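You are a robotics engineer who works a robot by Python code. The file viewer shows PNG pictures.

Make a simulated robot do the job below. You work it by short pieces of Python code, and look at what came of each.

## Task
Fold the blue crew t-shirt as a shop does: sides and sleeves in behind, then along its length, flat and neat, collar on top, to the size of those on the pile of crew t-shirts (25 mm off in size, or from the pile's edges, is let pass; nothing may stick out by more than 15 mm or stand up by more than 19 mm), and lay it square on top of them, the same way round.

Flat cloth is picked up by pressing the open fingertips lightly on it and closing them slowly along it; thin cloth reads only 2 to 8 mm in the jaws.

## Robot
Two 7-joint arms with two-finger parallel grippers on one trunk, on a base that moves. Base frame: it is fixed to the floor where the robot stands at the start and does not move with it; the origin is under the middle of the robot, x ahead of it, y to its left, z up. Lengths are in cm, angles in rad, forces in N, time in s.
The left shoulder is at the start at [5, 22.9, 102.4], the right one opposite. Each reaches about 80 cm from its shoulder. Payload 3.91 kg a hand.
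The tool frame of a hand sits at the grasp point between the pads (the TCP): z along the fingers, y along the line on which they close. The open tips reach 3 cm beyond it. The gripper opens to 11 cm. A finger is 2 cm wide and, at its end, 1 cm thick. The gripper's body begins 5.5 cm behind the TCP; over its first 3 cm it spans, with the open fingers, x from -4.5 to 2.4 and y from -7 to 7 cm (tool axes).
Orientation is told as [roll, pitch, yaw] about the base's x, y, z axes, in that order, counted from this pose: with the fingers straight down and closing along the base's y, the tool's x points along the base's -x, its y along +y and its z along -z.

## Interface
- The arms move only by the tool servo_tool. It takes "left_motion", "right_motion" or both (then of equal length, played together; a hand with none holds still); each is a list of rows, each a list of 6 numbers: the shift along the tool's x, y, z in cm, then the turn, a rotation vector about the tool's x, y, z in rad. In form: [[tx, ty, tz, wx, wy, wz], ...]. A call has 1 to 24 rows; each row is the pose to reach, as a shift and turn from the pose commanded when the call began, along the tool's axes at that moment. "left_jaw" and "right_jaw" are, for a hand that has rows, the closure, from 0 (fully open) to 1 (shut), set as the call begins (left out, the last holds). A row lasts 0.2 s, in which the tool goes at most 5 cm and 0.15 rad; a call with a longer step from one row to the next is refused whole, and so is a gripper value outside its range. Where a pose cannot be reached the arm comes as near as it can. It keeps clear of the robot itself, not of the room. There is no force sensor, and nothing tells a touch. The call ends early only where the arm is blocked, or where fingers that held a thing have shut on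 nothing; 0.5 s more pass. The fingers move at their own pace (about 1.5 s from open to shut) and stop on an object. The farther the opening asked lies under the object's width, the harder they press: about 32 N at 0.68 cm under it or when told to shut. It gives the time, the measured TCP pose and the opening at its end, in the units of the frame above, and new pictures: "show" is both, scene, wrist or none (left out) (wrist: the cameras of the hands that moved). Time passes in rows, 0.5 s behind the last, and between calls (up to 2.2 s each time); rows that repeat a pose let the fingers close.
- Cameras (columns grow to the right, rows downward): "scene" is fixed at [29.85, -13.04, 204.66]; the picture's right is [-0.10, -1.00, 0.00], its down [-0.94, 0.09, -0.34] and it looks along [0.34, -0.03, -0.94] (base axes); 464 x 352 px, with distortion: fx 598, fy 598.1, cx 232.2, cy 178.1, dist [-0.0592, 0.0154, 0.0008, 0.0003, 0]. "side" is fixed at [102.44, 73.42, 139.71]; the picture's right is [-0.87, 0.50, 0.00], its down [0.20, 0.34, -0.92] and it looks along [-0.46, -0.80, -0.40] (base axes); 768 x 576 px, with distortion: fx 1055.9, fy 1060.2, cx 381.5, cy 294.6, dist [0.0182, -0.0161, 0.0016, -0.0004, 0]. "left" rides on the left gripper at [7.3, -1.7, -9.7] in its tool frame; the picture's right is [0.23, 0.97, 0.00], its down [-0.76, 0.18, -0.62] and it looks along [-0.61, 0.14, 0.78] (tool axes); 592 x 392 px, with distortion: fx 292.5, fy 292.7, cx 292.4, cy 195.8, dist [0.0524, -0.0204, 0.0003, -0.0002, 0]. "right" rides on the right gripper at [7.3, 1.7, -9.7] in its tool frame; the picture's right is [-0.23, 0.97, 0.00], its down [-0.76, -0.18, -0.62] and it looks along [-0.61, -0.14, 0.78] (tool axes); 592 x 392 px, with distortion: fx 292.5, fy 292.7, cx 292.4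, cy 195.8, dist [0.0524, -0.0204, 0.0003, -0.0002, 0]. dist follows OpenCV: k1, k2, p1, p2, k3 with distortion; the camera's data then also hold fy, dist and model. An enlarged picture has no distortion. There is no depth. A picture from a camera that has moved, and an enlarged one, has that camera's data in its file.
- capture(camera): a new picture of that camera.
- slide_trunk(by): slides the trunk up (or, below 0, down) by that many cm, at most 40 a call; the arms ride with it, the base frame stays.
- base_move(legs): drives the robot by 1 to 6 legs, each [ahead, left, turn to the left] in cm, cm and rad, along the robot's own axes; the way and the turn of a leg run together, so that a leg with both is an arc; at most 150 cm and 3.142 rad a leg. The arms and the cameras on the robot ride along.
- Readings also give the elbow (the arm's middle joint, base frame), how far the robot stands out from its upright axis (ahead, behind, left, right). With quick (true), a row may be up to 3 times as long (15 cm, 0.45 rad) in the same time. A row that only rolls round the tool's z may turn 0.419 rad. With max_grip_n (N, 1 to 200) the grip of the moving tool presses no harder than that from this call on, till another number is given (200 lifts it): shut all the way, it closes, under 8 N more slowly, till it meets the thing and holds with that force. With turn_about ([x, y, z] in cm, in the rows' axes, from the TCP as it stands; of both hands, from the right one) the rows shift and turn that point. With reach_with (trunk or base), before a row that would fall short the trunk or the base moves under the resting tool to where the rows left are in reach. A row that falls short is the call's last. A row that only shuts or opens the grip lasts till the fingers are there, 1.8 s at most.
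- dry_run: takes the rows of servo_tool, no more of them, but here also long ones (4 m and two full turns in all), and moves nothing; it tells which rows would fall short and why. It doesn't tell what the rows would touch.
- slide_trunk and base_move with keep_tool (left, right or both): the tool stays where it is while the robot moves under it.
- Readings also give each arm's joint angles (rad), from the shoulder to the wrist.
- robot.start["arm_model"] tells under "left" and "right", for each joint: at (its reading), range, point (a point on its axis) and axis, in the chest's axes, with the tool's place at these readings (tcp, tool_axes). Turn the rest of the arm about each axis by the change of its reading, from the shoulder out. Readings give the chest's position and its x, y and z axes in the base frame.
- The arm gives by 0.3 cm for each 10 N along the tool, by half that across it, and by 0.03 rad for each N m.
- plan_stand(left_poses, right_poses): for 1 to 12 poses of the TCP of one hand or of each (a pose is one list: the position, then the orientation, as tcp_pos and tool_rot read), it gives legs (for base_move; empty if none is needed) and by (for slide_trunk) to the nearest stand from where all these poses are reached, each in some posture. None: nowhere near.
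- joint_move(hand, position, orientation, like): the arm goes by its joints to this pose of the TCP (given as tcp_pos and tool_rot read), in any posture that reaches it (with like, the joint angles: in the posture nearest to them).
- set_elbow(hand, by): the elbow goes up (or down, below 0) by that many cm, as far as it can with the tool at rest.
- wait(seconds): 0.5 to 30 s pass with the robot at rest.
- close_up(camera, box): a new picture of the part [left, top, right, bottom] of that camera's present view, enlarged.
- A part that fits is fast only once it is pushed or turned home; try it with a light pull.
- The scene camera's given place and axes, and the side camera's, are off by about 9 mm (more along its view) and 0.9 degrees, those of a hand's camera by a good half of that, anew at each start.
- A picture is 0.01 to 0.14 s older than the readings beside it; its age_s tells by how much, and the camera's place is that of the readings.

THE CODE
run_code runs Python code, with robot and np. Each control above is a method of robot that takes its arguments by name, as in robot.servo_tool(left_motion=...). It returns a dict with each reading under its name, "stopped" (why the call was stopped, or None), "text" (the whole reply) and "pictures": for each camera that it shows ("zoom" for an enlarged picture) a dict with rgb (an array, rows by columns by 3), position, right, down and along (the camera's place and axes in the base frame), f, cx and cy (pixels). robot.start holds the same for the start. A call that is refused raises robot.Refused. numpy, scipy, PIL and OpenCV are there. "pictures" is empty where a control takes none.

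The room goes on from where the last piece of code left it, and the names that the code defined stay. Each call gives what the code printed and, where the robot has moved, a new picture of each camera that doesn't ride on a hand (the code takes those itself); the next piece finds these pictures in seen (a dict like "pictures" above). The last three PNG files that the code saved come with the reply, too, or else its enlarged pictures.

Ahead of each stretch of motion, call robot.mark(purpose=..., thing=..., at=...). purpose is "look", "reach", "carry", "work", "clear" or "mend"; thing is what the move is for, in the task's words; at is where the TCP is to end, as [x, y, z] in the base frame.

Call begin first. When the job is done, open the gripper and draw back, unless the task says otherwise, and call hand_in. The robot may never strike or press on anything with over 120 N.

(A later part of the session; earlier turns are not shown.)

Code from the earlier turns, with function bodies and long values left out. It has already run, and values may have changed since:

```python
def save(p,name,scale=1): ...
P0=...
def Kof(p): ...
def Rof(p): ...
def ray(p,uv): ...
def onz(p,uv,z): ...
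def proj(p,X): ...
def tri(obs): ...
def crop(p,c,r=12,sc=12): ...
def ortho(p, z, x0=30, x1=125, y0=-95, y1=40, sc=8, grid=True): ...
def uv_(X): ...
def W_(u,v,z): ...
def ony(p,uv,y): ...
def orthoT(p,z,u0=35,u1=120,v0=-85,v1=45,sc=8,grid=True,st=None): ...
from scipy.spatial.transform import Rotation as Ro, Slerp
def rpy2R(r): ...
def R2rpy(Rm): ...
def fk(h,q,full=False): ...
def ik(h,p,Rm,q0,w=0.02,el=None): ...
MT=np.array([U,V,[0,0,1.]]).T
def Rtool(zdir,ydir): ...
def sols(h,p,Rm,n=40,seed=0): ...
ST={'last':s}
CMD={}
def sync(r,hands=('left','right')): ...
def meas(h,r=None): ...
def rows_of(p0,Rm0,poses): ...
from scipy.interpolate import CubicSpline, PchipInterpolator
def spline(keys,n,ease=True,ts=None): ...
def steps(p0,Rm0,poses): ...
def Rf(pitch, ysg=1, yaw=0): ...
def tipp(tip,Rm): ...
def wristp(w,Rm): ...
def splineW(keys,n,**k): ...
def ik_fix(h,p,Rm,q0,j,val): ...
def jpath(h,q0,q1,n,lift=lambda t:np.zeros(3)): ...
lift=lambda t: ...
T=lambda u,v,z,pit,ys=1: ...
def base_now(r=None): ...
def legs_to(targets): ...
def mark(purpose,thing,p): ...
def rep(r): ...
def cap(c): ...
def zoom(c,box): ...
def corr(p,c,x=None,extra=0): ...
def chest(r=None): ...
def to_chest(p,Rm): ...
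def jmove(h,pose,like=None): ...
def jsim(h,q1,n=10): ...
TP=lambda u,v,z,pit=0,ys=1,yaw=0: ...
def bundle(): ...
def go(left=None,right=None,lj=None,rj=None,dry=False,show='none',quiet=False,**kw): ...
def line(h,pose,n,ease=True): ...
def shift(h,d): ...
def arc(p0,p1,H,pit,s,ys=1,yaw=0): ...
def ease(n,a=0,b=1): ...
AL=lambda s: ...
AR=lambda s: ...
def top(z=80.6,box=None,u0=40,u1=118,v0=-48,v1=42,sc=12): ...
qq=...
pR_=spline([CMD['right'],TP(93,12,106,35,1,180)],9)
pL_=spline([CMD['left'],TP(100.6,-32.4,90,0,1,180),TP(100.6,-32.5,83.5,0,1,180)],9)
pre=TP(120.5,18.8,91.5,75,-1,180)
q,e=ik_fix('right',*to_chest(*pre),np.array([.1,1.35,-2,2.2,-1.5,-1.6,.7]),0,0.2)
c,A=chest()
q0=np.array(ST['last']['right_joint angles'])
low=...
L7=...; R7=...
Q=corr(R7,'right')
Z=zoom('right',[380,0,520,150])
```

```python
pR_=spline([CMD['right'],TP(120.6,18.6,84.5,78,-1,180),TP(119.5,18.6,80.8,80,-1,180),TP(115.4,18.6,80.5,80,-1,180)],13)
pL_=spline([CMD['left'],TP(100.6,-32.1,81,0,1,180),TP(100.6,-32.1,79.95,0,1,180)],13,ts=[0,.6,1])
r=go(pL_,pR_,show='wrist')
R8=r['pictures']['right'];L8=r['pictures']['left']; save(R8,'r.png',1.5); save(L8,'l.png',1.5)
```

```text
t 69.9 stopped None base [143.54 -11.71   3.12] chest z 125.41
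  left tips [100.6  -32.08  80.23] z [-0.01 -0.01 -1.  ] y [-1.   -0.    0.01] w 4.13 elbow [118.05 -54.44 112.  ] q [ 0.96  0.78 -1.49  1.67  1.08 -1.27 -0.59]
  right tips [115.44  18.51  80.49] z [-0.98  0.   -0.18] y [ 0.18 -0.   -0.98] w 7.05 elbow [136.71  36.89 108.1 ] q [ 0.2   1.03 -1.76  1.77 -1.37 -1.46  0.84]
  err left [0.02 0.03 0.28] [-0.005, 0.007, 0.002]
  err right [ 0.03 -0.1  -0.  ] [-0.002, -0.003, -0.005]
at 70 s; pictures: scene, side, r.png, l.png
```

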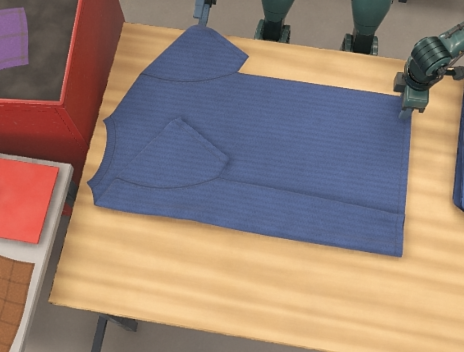

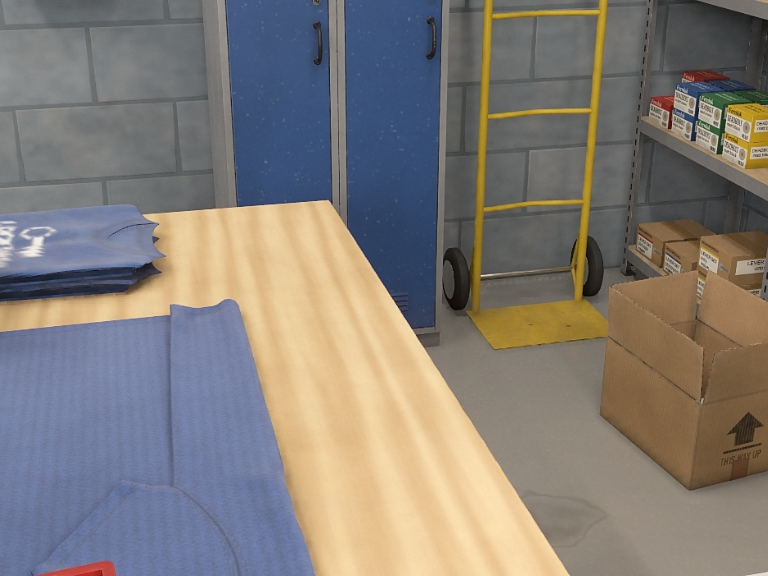

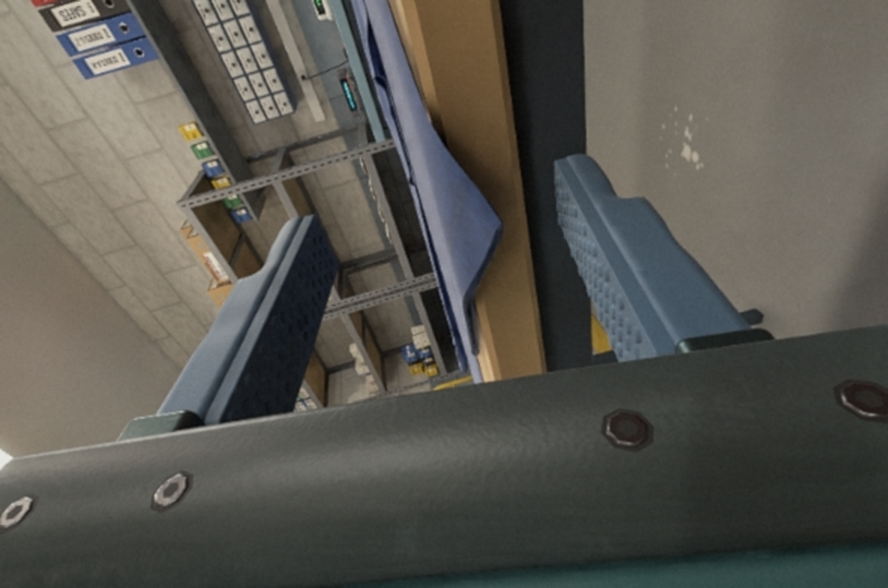

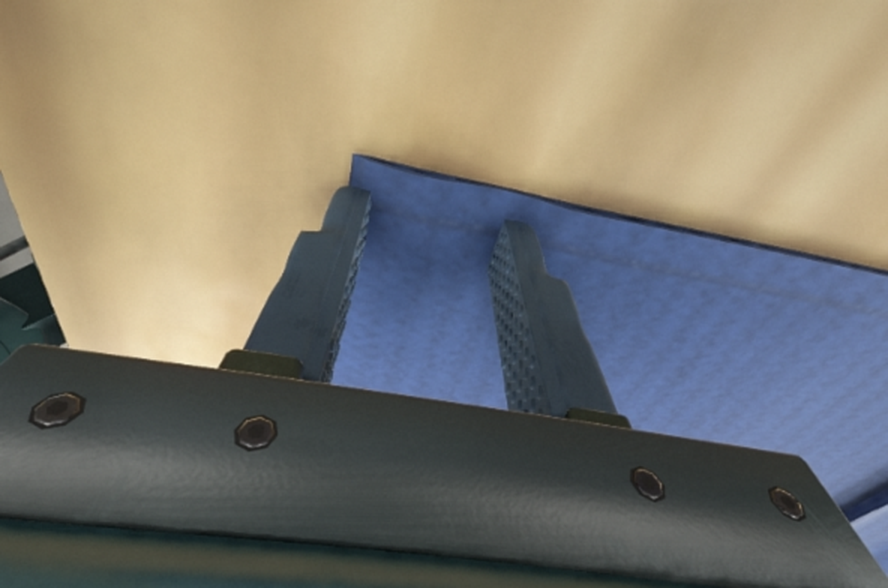

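```python
X,e=tri([(corr(R7,'right'),np.array((728,77))/1.5),(corr(R8,'right'),np.array((502,226))/1.5)]); print('tip',uv_(X),e)
# table edge (lower line of the top chamfer) from two views
def plane(p,a,b):
    o,v1=ray(p,a);_,v2=ray(p,b);n=np.cross(v1,v2);n/=np.linalg.norm(n);return MT.T@o,MT.T@n
o1,n1=plane(corr(Z,'right'),np.array((421,470))/1.6,np.array((416,560))/1.6)
o2,n2=plane(corr(R8,'right'),np.array((416,5))/1.5,np.array((440,110))/1.5)
Amat=np.array([n1,n2,[0,1,0]]); print('edge',np.linalg.solve(Amat,[n1@o1,n2@o2,18.5]))
save(zoom('scene',[170,0,240,60]),'z.png',1.5)
```

```text
tip [117.39  18.71  78.97] [0.01, 0.01]
edge [114.37  18.5   79.57]
at 70 s; pictures: z.png
```

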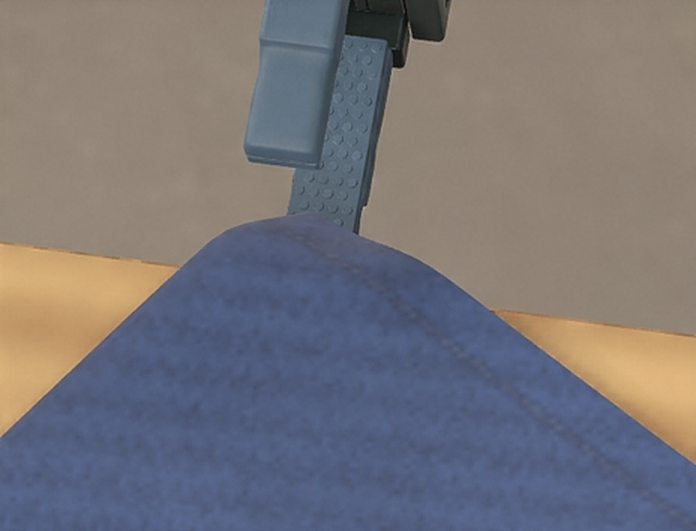

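```python
r=go([shift('left',[-.65,0,0])]*2,line('right',TP(114.85,18.8,80.9,80,-1,180),2),lj=2.85,rj=0,quiet=True)
r=go([shift('left',[-.62,0,0])],lj=1.6,quiet=True)
r=go([shift('left',[-.5,0,0])]*3,lj=0)
save(cap('right'),'r.png',1.2);save(cap('left'),'l.png',1.2)
```

```text
err left [-0.07  0.07  0.28] [-0.005, 0.007, -0.005]
  err right [ 0.05 -0.06 -0.01] [-0.002, -0.002, 0.0]
  err left [-0.04  0.06  0.29] [-0.003, 0.005, -0.005]
t 72.9 stopped None base [143.54 -11.71   3.12] chest z 125.4
  left tips [ 98.85 -32.09  80.24] z [-0.01 -0.   -1.  ] y [-1.    0.01  0.01] w 0.57 elbow [117.46 -53.67 111.99] q [ 0.97  0.75 -1.48  1.6   1.11 -1.27 -0.65]
  right tips [114.92  18.73  80.88] z [-0.98 -0.   -0.18] y [ 0.18 -0.   -0.98] w 0.26 elbow [136.54  37.13 108.5 ] q [ 0.21  1.05 -1.76  1.78 -1.37 -1.44  0.84]
  err left [0.04 0.02 0.29] [-0.002, 0.007, -0.005]
at 73 s; pictures: scene, side, r.png, l.png
```

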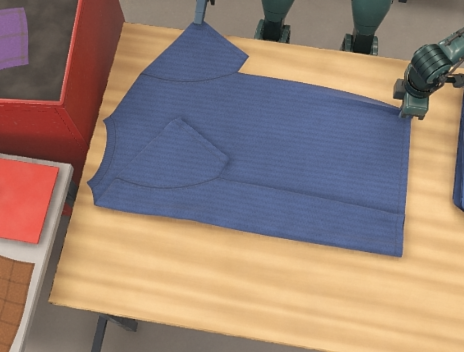

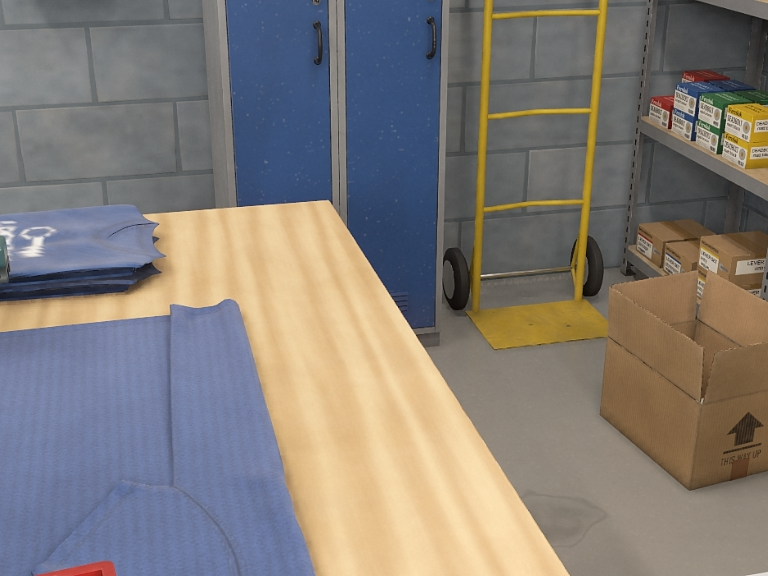

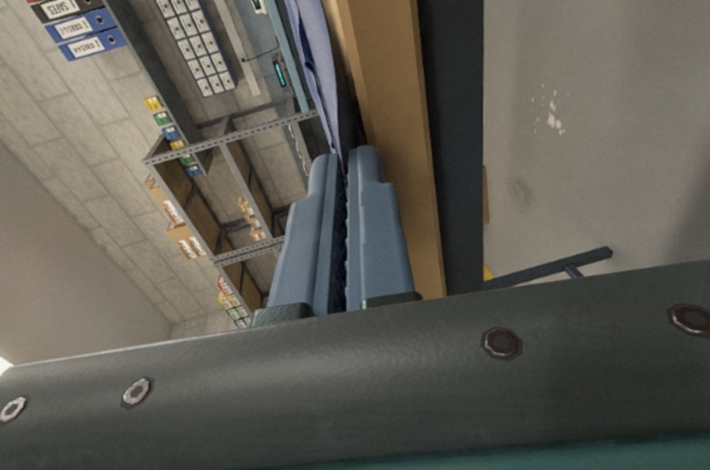

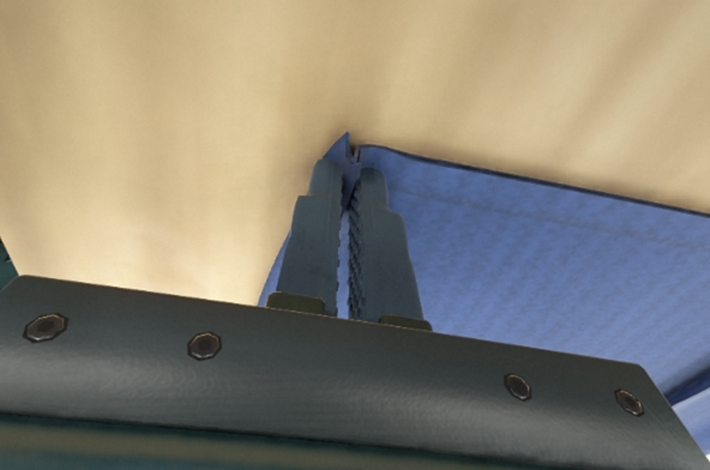

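```python
AR=lambda s:arc([114.85,18.8,80.9],[75.8,19.3,82.4],13.5,PchipInterpolator([0,.25,.5,.75,1],[80,62,42,28,25]),s,-1,180)
AL=lambda s:arc([98.8,-32.1,80.15],[89.2,-32.0,82.1],3.7,PchipInterpolator([0,.3,1],[0,-3,-25]),s,1,180)
t=go(AL(ease(18,0,.9))+AL([.95,1]),AR(ease(18,0,.9))+AR([.95,1]),dry=True)
if 'every' in t:
    mark('work','far side and sleeve of the blue crew t-shirt',AR([1])[0][0])
    r=go(AL(ease(18,0,.9)),AR(ease(18,0,.9)),show='wrist')
    save(r['pictures']['left'],'l.png',1.2);save(r['pictures']['right'],'r.png',1.2); save(top(81.2),'o.png')
```

```text
left hand would fall short: row 20 (row 20: the arm is stretched; short by 0.8 cm and 0.035 rad; the last pose is in reach with the trunk moved by -5.0 cm; with reach_with the robot looks for a place from which the rows are in reach) {'left': array([0.88, 0.04]), 'right': array([3.17, 0.09])}
at 73 s; pictures: scene, side
```

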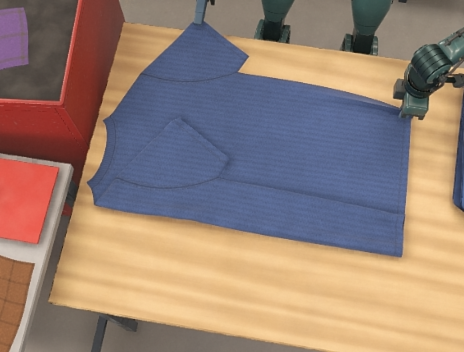

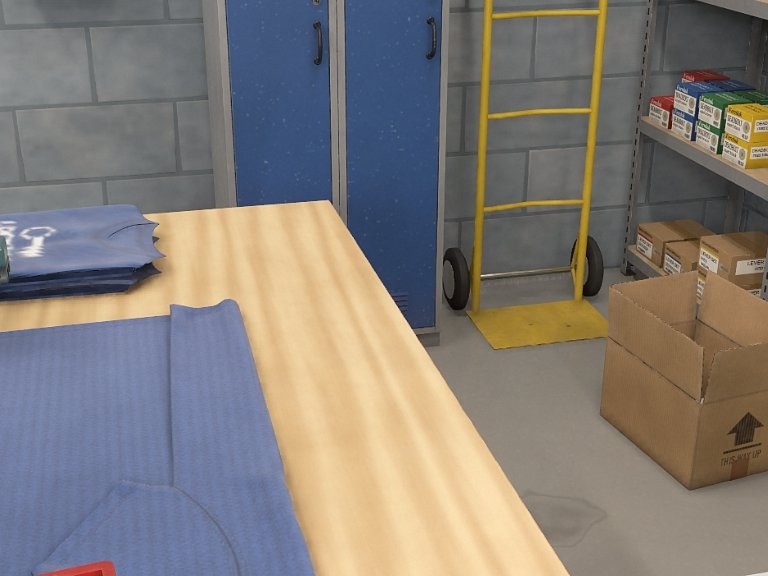

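```python
AL=lambda s:arc([98.8,-32.1,80.15],[89.2,-32.0,82.1],3.7,PchipInterpolator([0,.3,1],[0,-3,-17]),s,1,180)
t=go(AL(ease(18,0,.9))+AL([.95,1]),AR(ease(18,0,.9))+AR([.95,1]),dry=True)
if 'every' in t:
    mark('work','far side and sleeve of the blue crew t-shirt',AR([1])[0][0])
    r=go(AL(ease(18,0,.9)),AR(ease(18,0,.9)),show='wrist')
    save(r['pictures']['left'],'l.png',1.2);save(r['pictures']['right'],'r.png',1.2); save(top(81.2),'o.png')
```

```text
every row is in reach {'left': array([0.83, 0.02]), 'right': array([3.17, 0.09])}
t 77.8 stopped None base [143.54 -11.71   3.12] chest z 125.51
  left tips [ 90.05 -31.93  83.33] z [ 0.24 -0.   -0.97] y [-0.97  0.   -0.24] w 0.55 elbow [110.86 -43.93 113.2 ] q [ 1.13  0.39 -1.4   0.85  1.37 -1.52 -1.09]
  right tips [79.74 19.27 86.93] z [-0.43 -0.   -0.9 ] y [ 0.9   0.   -0.43] w 0.23 elbow [116.32  29.53 114.98] q [ 1.13  0.67 -1.42  1.11  1.09 -0.91 -1.04]
  err left [-0.1  0.1  0.1] [-0.003, 0.006, -0.003]
  err right [ 0.04  0.02 -0.19] [-0.0, 0.003, 0.0]
at 78 s; pictures: scene, side, l.png, r.png, o.png
```

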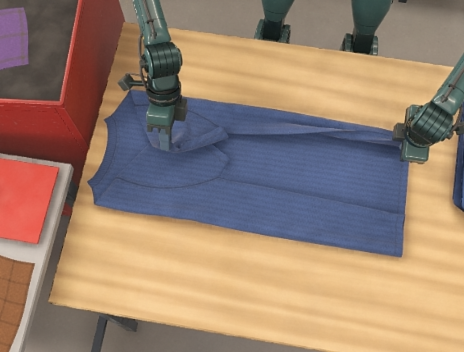

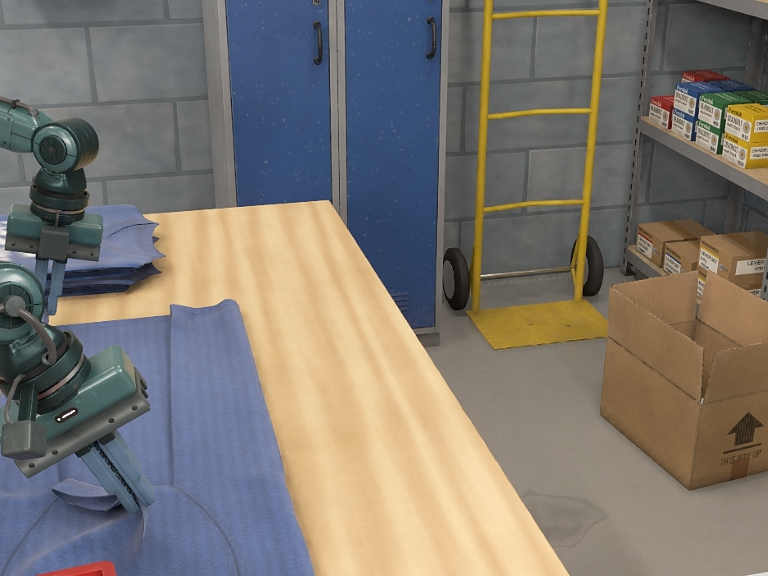

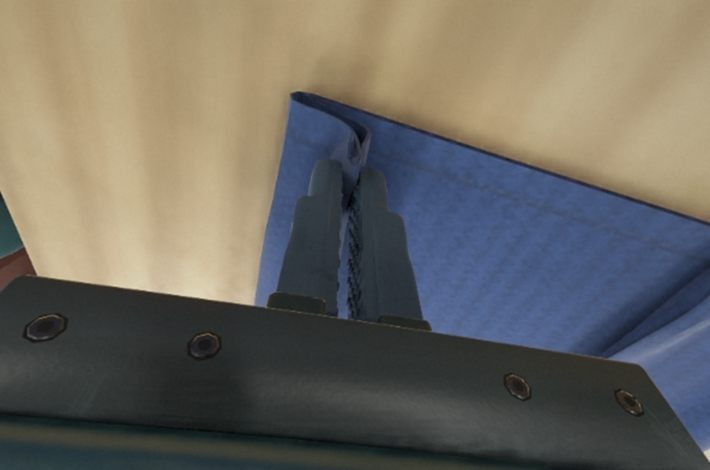

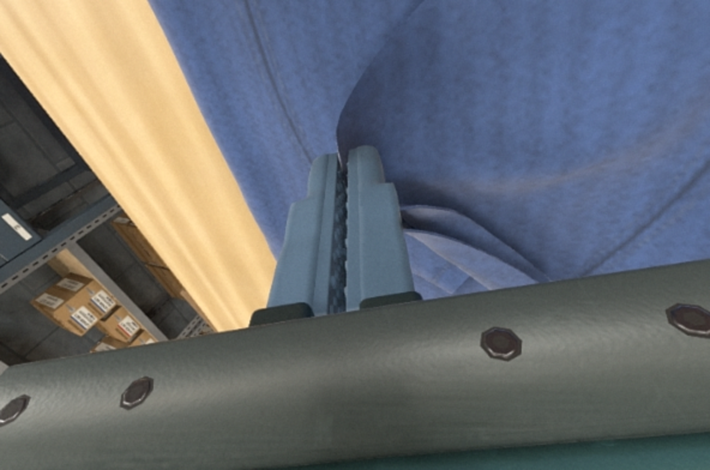

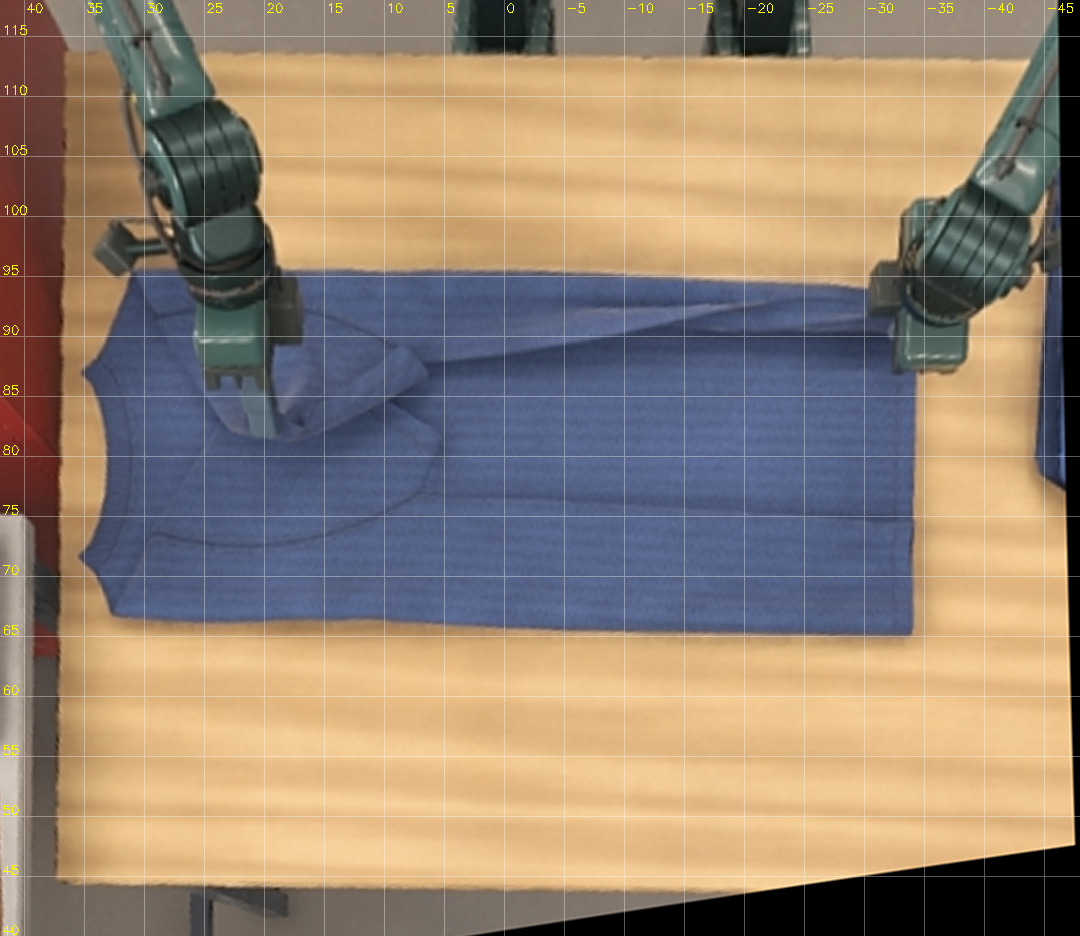

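```python
a=spline([CMD['left'],TP(88.0,-32.0,82.1,-12,1,180)],6); b=spline([CMD['right'],TP(76.8,19.3,84.6,27,-1,180),TP(74.4,19.3,82.4,28,-1,180)],6)
t=go(a,b,dry=True)
if 'every' in t:
    r=go(a,b,quiet=True); o=top(81.2); save(o,'o0.png')
```

```text
every row is in reach {'left': array([0.46, 0.01]), 'right': array([1.38, 0.01])}
  err left [-0.15  0.04  0.05] [-0.005, 0.0, -0.001]
  err right [ 0.02 -0.03 -0.17] [0.0, -0.004, 0.003]
at 80 s; pictures: scene, side, o0.png
```

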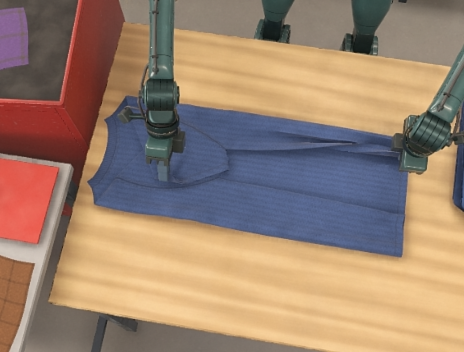

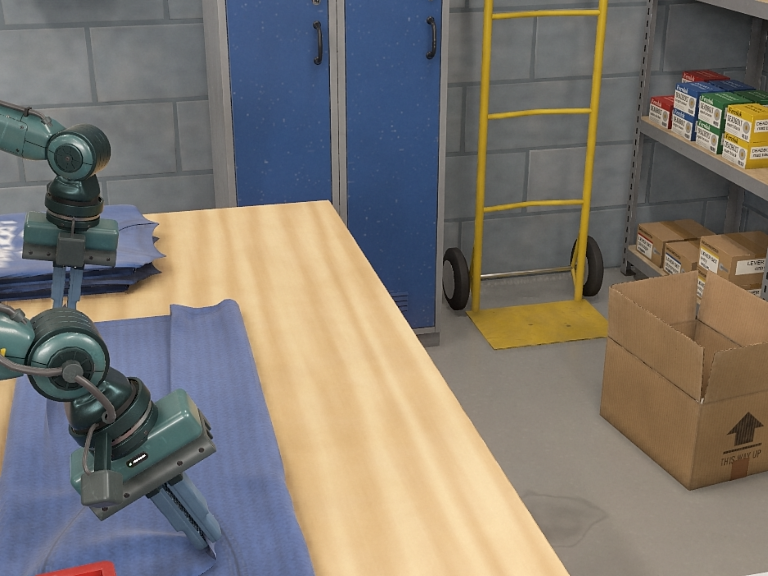

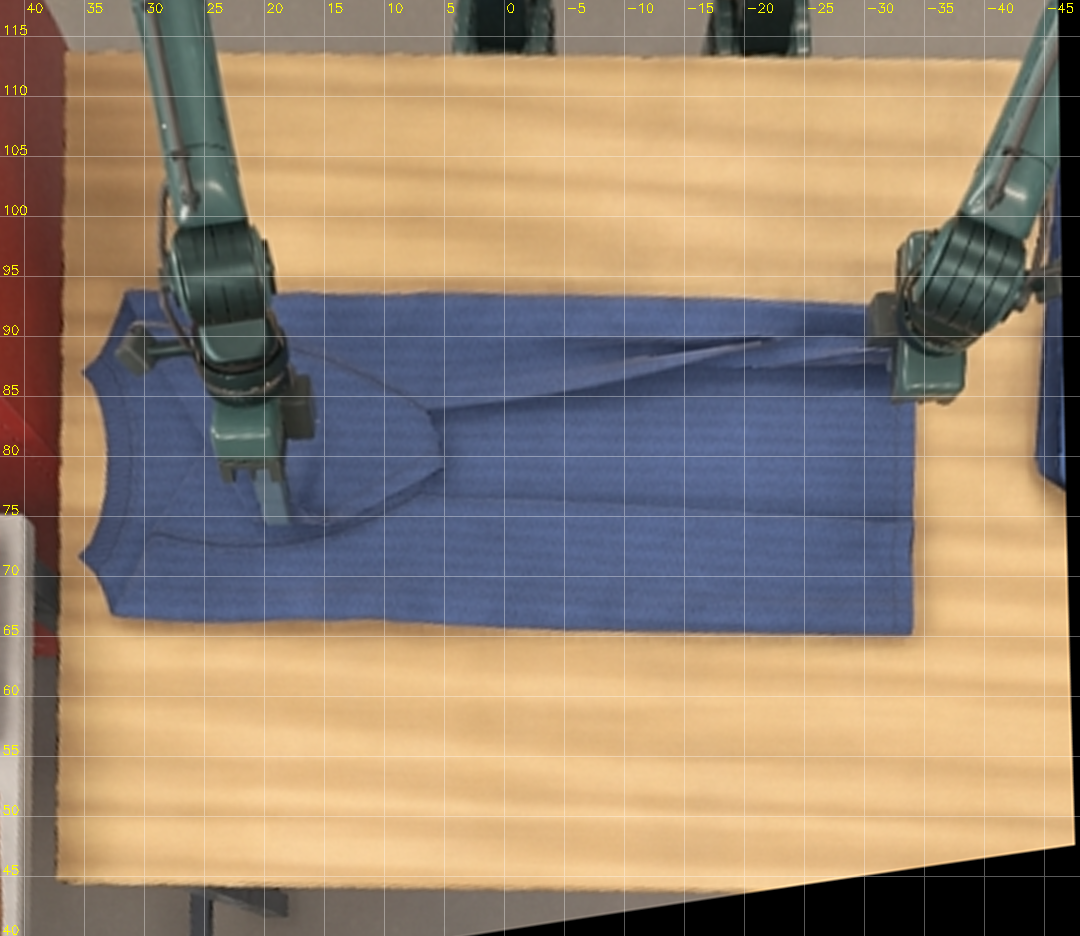

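```python
a0=line('left',TP(87.5,-32.0,82.9,-10,1,180),3); b0=line('right',TP(73.9,19.3,83.8,30,-1,180),3)
mark('clear','far side and sleeve of the blue crew t-shirt',[80,-32,90])
r=go(a0,b0,lj=4.2,rj=4.2,show='wrist',quiet=True); save(r['pictures']['left'],'l.png',1.2)
a=spline([CMD['left'],TP(85.8,-32.4,82.3,0,1,180),TP(79.8,-32.4,82.1,14,1,180),TP(79,-32.4,86,16,1,180),TP(85,-29,93,8,1,180)],14,ts=[0,.2,.55,.72,1])
b=spline([CMD['right'],TP(75,19,90,28,-1,180),TP(81,12,96,12,-1,160)],14)
t=go(a,b,dry=True)
if 'every' in t:
    r=go(a,b,show='wrist'); save(r['pictures']['left'],'l2.png',1.2); save(top(81.2),'o.png')
Q=corr(P0['side'],'side')
def onv(p,uv,v):
    o,d=ray(p,uv);o=MT.T@o;d=MT.T@d;return o+d*(v-o[1])/d[1]
print('thigh front rel. to axis',[np.round(onv(Q,q,-4.5)-[18.5,0,0],1)[[0,2]] for q in [(618,365),(605,420),(590,470),(578,525),(562,565)]],[np.round(onv(Q,q,-25.5)-[18.5,0,0],1)[[0,2]] for q in [(562,210),(550,260),(535,320),(515,365),(503,420),(492,450)]])
```

```text
err left [-0.08  0.01  0.09] [-0.005, 0.004, -0.002]
  err right [ 0.02  0.03 -0.19] [-0.004, -0.007, 0.003]
every row is in reach {'left': array([2.48, 0.06]), 'right': array([1.52, 0.05])}
t 83.9 stopped None base [143.54 -11.71   3.12] chest z 125.55
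  left tips [ 84.95 -28.92  93.11] z [-0.14 -0.01 -0.99] y [-0.99  0.    0.14] w 4.24 elbow [111.04 -48.02 117.51] q [ 1.26  0.54 -1.41  1.29  1.21 -1.4  -0.8 ]
  right tips [81.03 11.99 95.87] z [-0.19  0.07 -0.98] y [ 0.92 -0.34 -0.21] w 4.24 elbow [111.87  24.6  119.31] q [ 1.33  0.48 -1.4   1.07  1.2  -1.39 -0.65]
  err left [-0.03  0.1   0.11] [-0.007, 0.005, -0.002]
  err right [ 0.03  0.   -0.12] [-0.003, -0.0, -0.002]
thigh front rel. to axis [array([ 5. , 81.2]), array([ 6.1, 73.8]), array([ 7.6, 66.9]), array([ 8.7, 59. ]), array([10.5, 53.1])] [array([ 3.7, 93.6]), array([ 5. , 86.6]), array([ 6.8, 77.9]), array([ 9.5, 71.4]), array([10.9, 62.8]), array([12.4, 58. ])]
at 84 s; pictures: scene, side, l.png, l2.png, o.png
```

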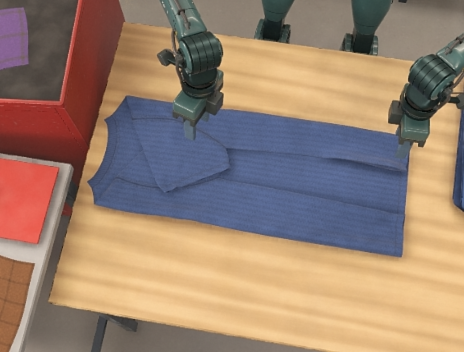

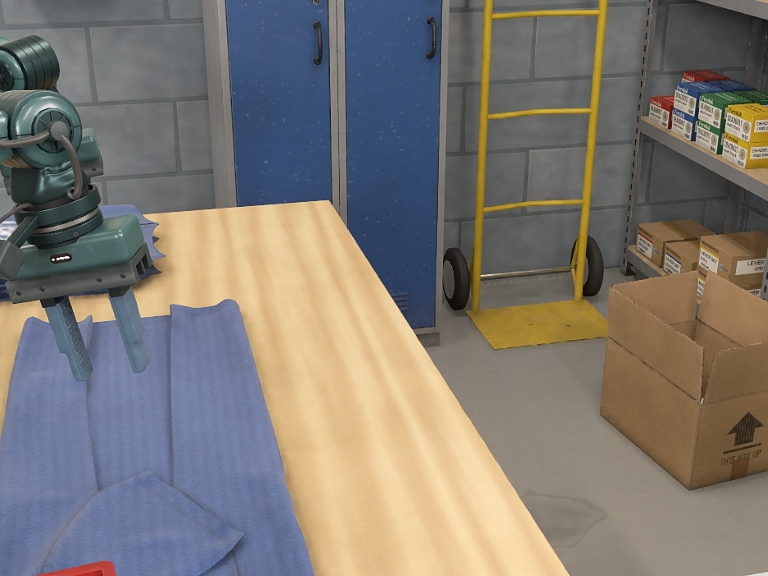

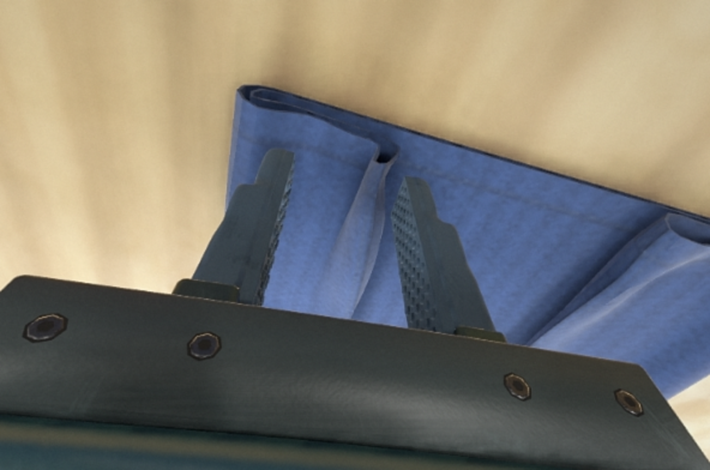

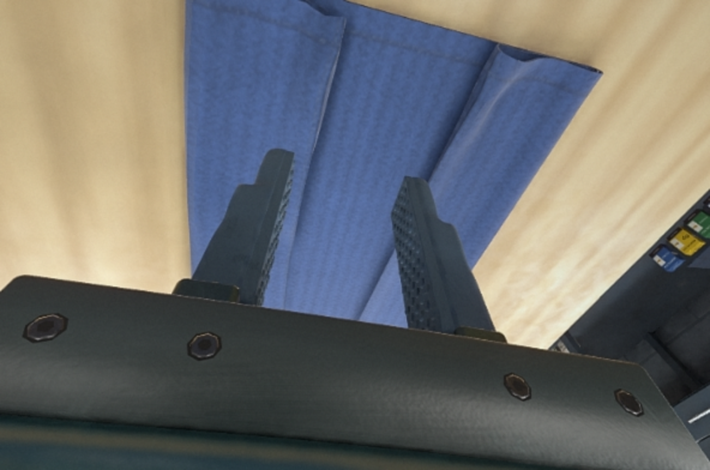

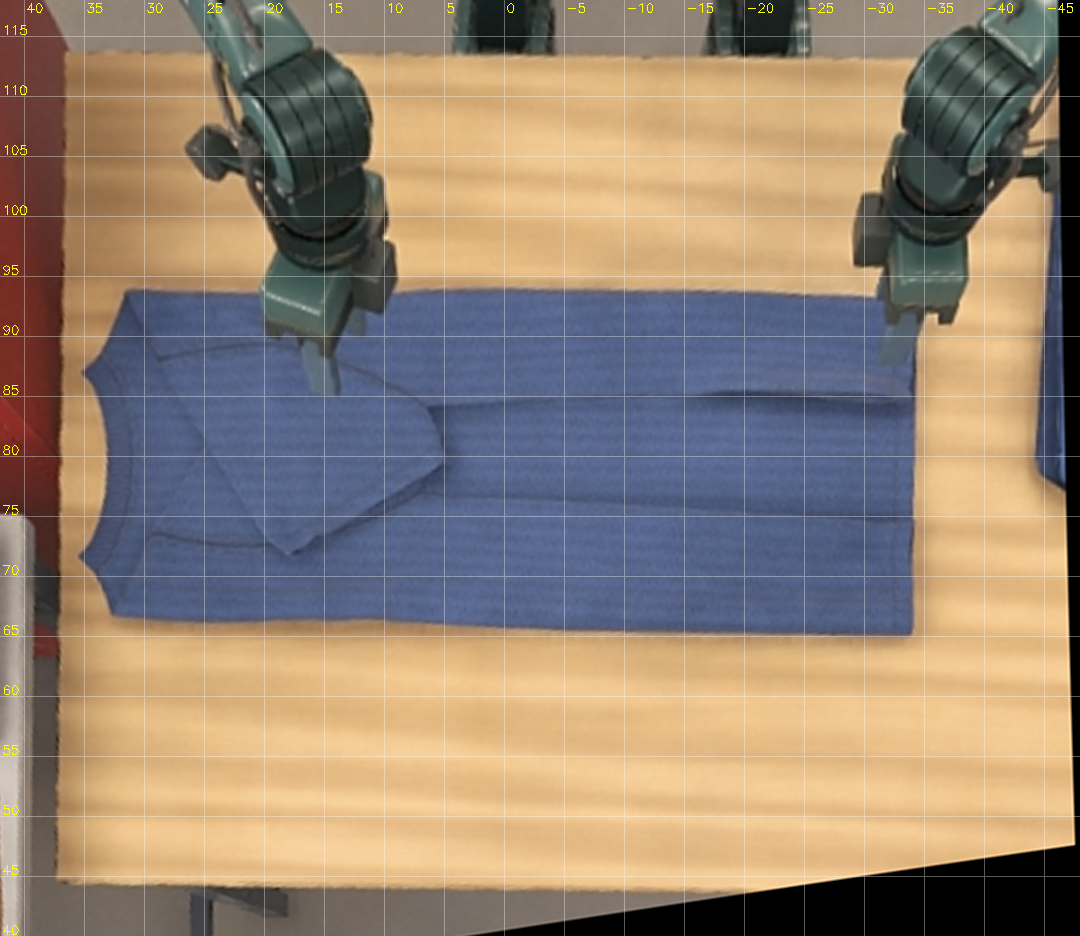

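```python
save(zoom('side',[0,270,260,400]),'z1.png',1.4)
save(zoom('side',[0,420,330,576]),'z2.png',1.4)
def stand_tf(stand,dz=0):
    # pose given for a future stand -> the pose with the same place on the robot now
    u,v,h=base_now(); Rz=Ro.from_euler('z',h-stand[2]).as_matrix()
    return lambda P:(Rz@(P[0]-np.array([stand[0],stand[1],dz]))+np.array([u,v,0]),Rz@P[1])
FL=lambda u,v,z,pit=0:TP(u,v,z,pit,-1,90)
FR=lambda u,v,z,pit=0:TP(u,v,z,pit,1,90)
S1=(129.5,-38,np.radians(183)); tf=stand_tf(S1,-10)
a=spline([CMD['left'],tf(FL(88.8,-30.5,86))],17); b=spline([CMD['right'],tf(FR(69.6,-30.5,86))],17)
print(a[-1][0],b[-1][0])
go(a+[tf(FL(88.8,-30.5,80.5))],b+[tf(FR(69.6,-30.5,80.5))],dry=True)
```

```text
[103.55  -1.05  99.  ] [84.41  0.46 99.  ]
every row is in reach {'left': array([5.5 , 0.11]), 'right': array([5.5 , 0.13])}
at 84 s; pictures: scene, side, z1.png, z2.png
```

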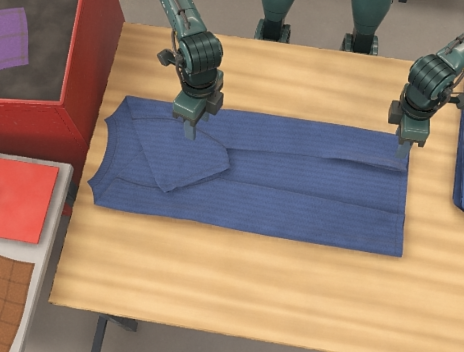

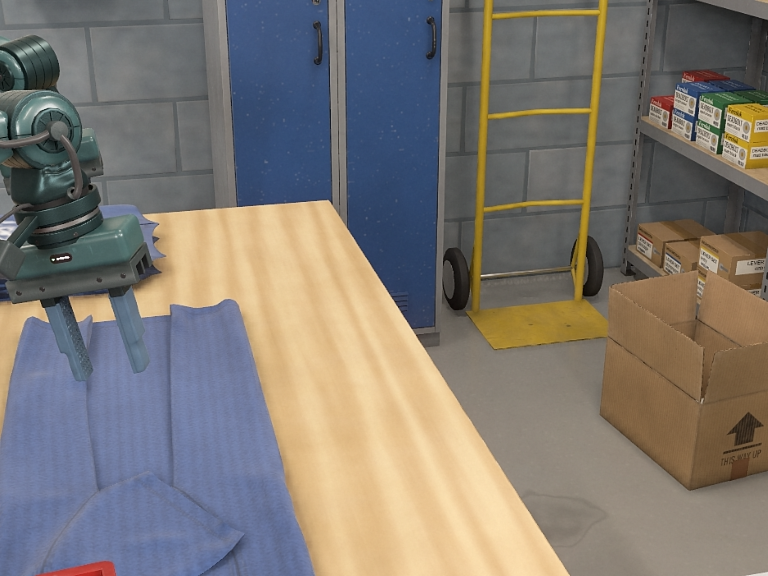

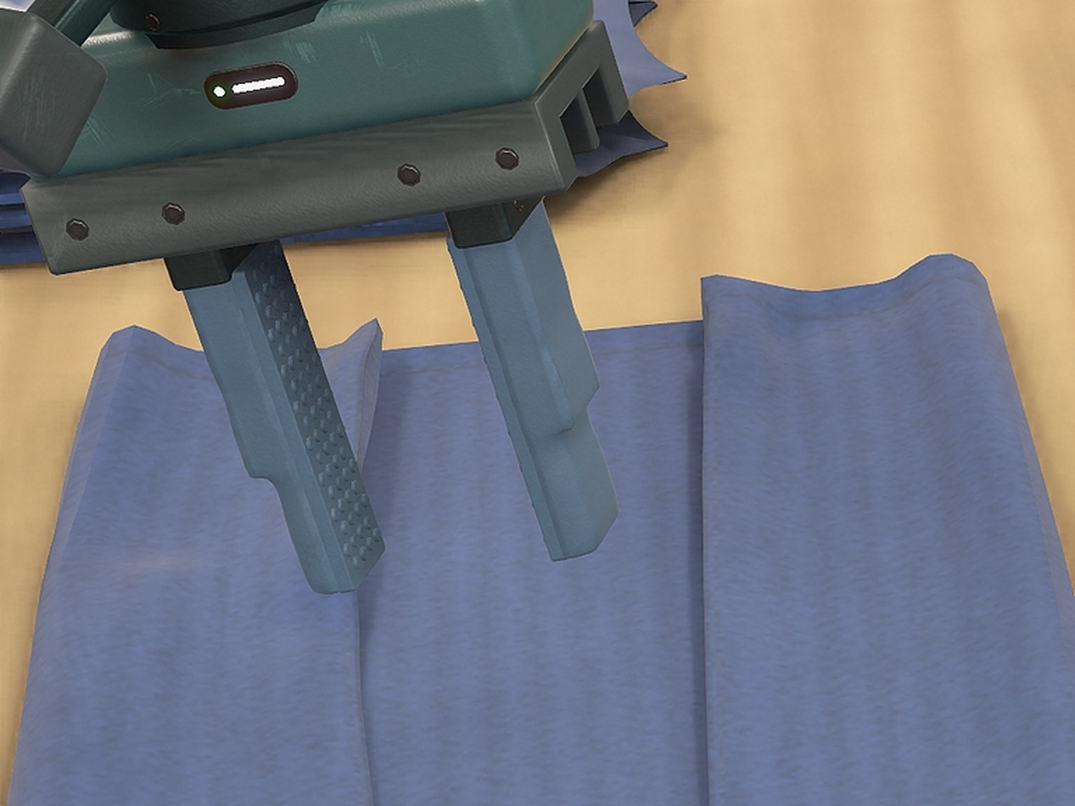

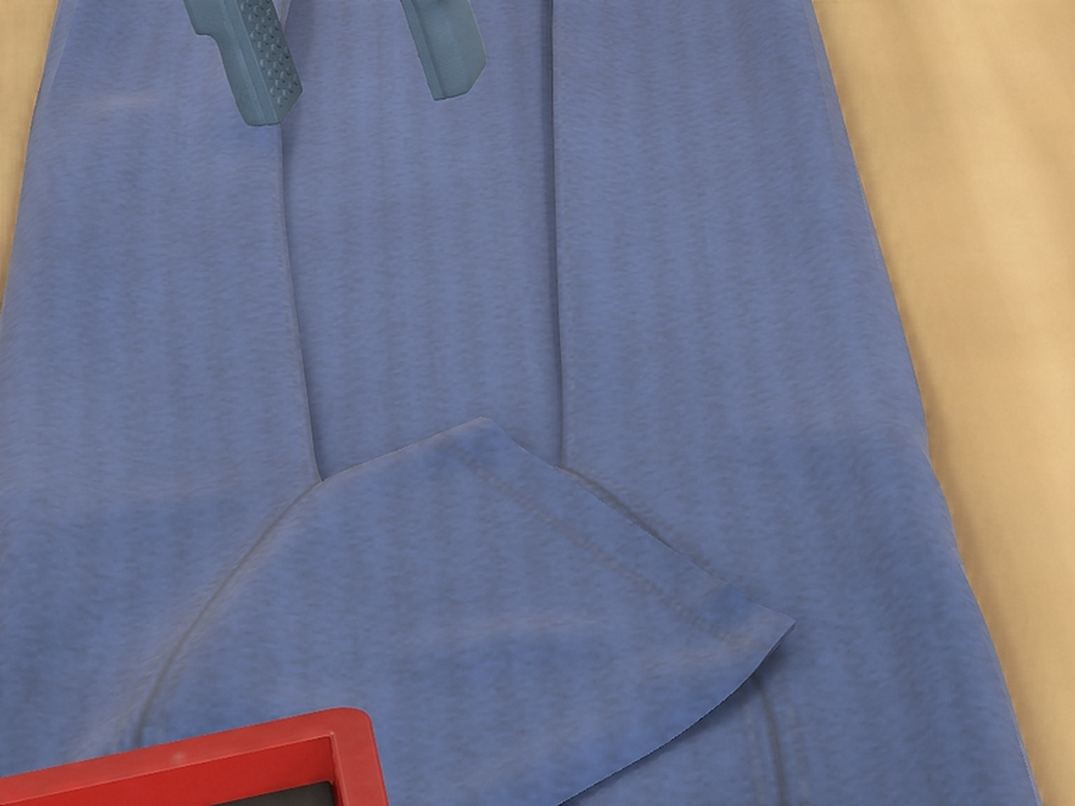

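```python
a=spline([CMD['left'],tf(FL(88.8,-30.5,85))],17); b=spline([CMD['right'],tf(FR(70,-30.5,85))],17)
mark('reach','hem of the blue crew t-shirt',[79,-31,84])
r=go(a,b,lj=4.6,rj=4.6,quiet=True)
r=robot.base_move(legs=legs_to([S1])); sync(r); rep(r)
r=robot.slide_trunk(by=-10); sync(r); rep(r); print(r['stands out'])
L9=cap('left');R9=cap('right'); save(L9,'l.png',1.4); save(R9,'r.png',1.4)
```

```text
err left [-0.02  0.16 -0.2 ] [-0.007, 0.003, -0.006]
  err right [ 0.05  0.04 -0.07] [-0.002, -0.002, 0.005]
t 94.5 stopped stopped in leg 1: the robot was blocked (the scanner: something stands in the base's way); the commanded pose is now the measured one base [130.63 -34.7    3.18] chest z 125.47
  left tips [ 89.9  -26.1   94.82] z [-0. -0. -1.] y [-0.03 -1.    0.  ] w 4.63 elbow [ 98.11 -54.64 112.49] q [ 1.12 -0.07 -1.33  1.42  1.08 -1.75  1.33]
  right tips [ 71.13 -25.8   94.88] z [ 0. -0. -1.] y [ 0.02  1.   -0.  ] w 4.63 elbow [ 94.55  -7.22 119.89] q [ 1.38  0.25 -1.5   0.95  1.41 -1.48 -2.39]
t 96.3 stopped None base [130.63 -34.7    3.18] chest z 115.36
  left tips [ 89.93 -26.13  84.9 ] z [-0. -0. -1.] y [-0.03 -1.    0.  ] w 4.63 elbow [ 98.02 -54.65 102.47] q [ 1.13 -0.06 -1.33  1.42  1.08 -1.75  1.33]
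  right tips [ 71.15 -25.8   84.99] z [ 0. -0. -1.] y [ 0.02  1.   -0.  ] w 4.63 elbow [ 94.51  -7.13 109.89] q [ 1.39  0.25 -1.5   0.95  1.41 -1.49 -2.39]
[69.0, 30.0, 30.0, 35.0]
at 96 s; pictures: scene, side, l.png, r.png
```

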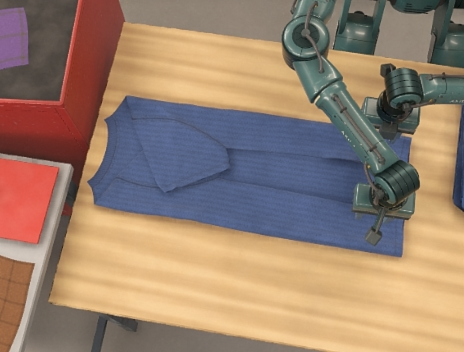

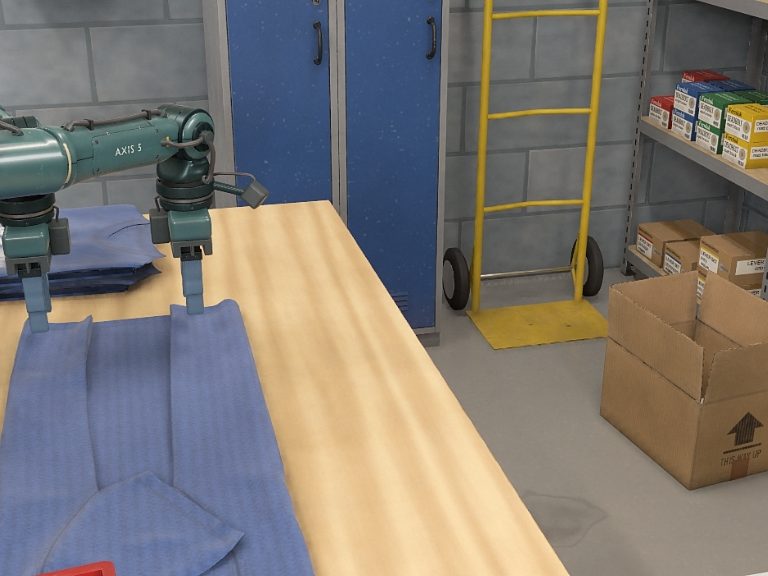

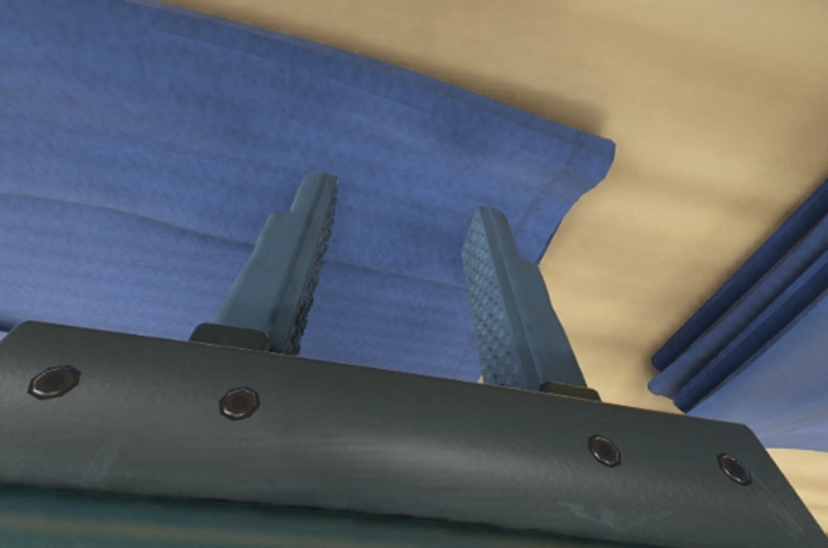

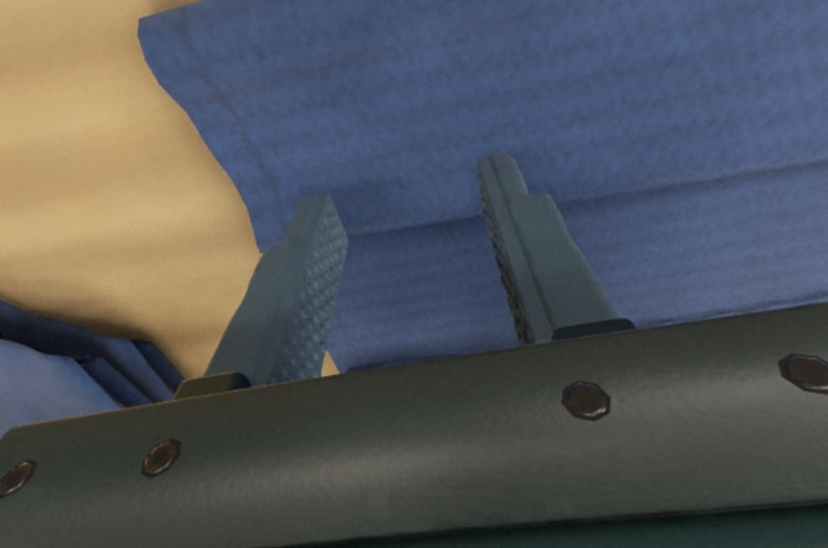

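```python
print('L hem',[uv_(onz(corr(L9,'left'),np.array(q)/1.4,81.1))[:2] for q in [(612,165),(565,215),(540,262)]])
print('R hem',[uv_(onz(corr(R9,'right'),np.array(q)/1.4,81.1))[:2] for q in [(140,45),(185,112),(235,185),(258,250)]])
a=spline([CMD['left'],FL(88.7,-30.6,82.3),FL(88.7,-30.6,80.25)],8,ts=[0,.6,1]); b=spline([CMD['right'],FR(70.2,-30.5,82.3),FR(70.2,-30.5,80.15)],8,ts=[0,.6,1])
t=go(a,b,dry=True)
```

```text
L hem [array([ 91.72, -34.6 ]), array([ 89.08, -33.72]), array([ 86.29, -33.67])]
R hem [array([ 65.17, -33.78]), array([ 67.49, -33.62]), array([ 70.66, -33.36]), array([ 74.02, -34.05])]
every row is in reach {'left': array([1.41, 0.01]), 'right': array([1.46, 0.  ])}
at 96 s; pictures: scene, side
```

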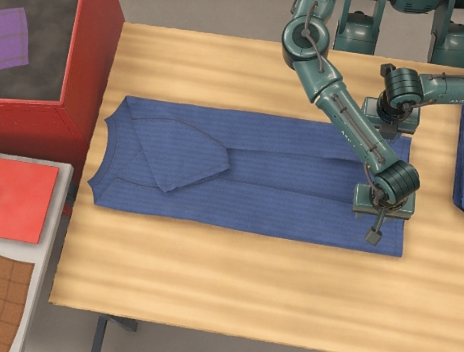

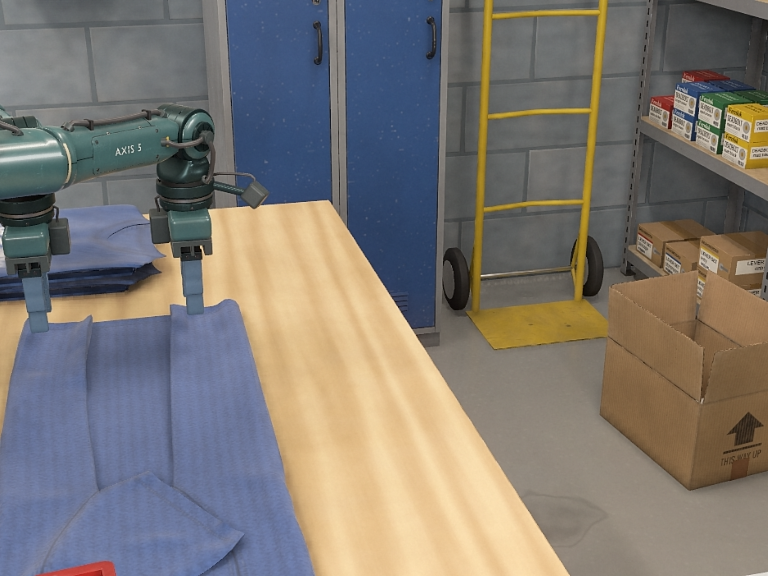

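```python
a=spline([CMD['left'],FL(88.7,-30.4,82.3),FL(88.7,-30.4,80.25)],8,ts=[0,.6,1]); b=spline([CMD['right'],FR(70.2,-30.2,82.3),FR(70.2,-30.2,80.15)],8,ts=[0,.6,1])
r=go(a,b,show='wrist'); save(r['pictures']['left'],'l.png',1.2); save(r['pictures']['right'],'r.png',1.2)
```

```text
t 98.7 stopped None base [130.63 -34.7    3.18] chest z 115.37
  left tips [ 88.65 -30.38  80.52] z [-0.  0. -1.] y [ 0. -1. -0.] w 4.55 elbow [ 98.96 -58.54 100.29] q [ 1.05  0.07 -1.35  1.46  1.03 -1.68  1.28]
  right tips [ 70.17 -30.2   80.35] z [ 0. -0. -1.] y [-0.  1. -0.] w 4.65 elbow [ 94.68 -13.82 107.7 ] q [ 1.32  0.03 -1.5   0.65  1.38 -1.41 -2.49]
  err left [-0.04  0.02  0.27] [0.002, 0.003, 0.002]
  err right [-0.03  0.01  0.2 ] [-0.002, -0.002, 0.002]
at 99 s; pictures: scene, side, l.png, r.png
```

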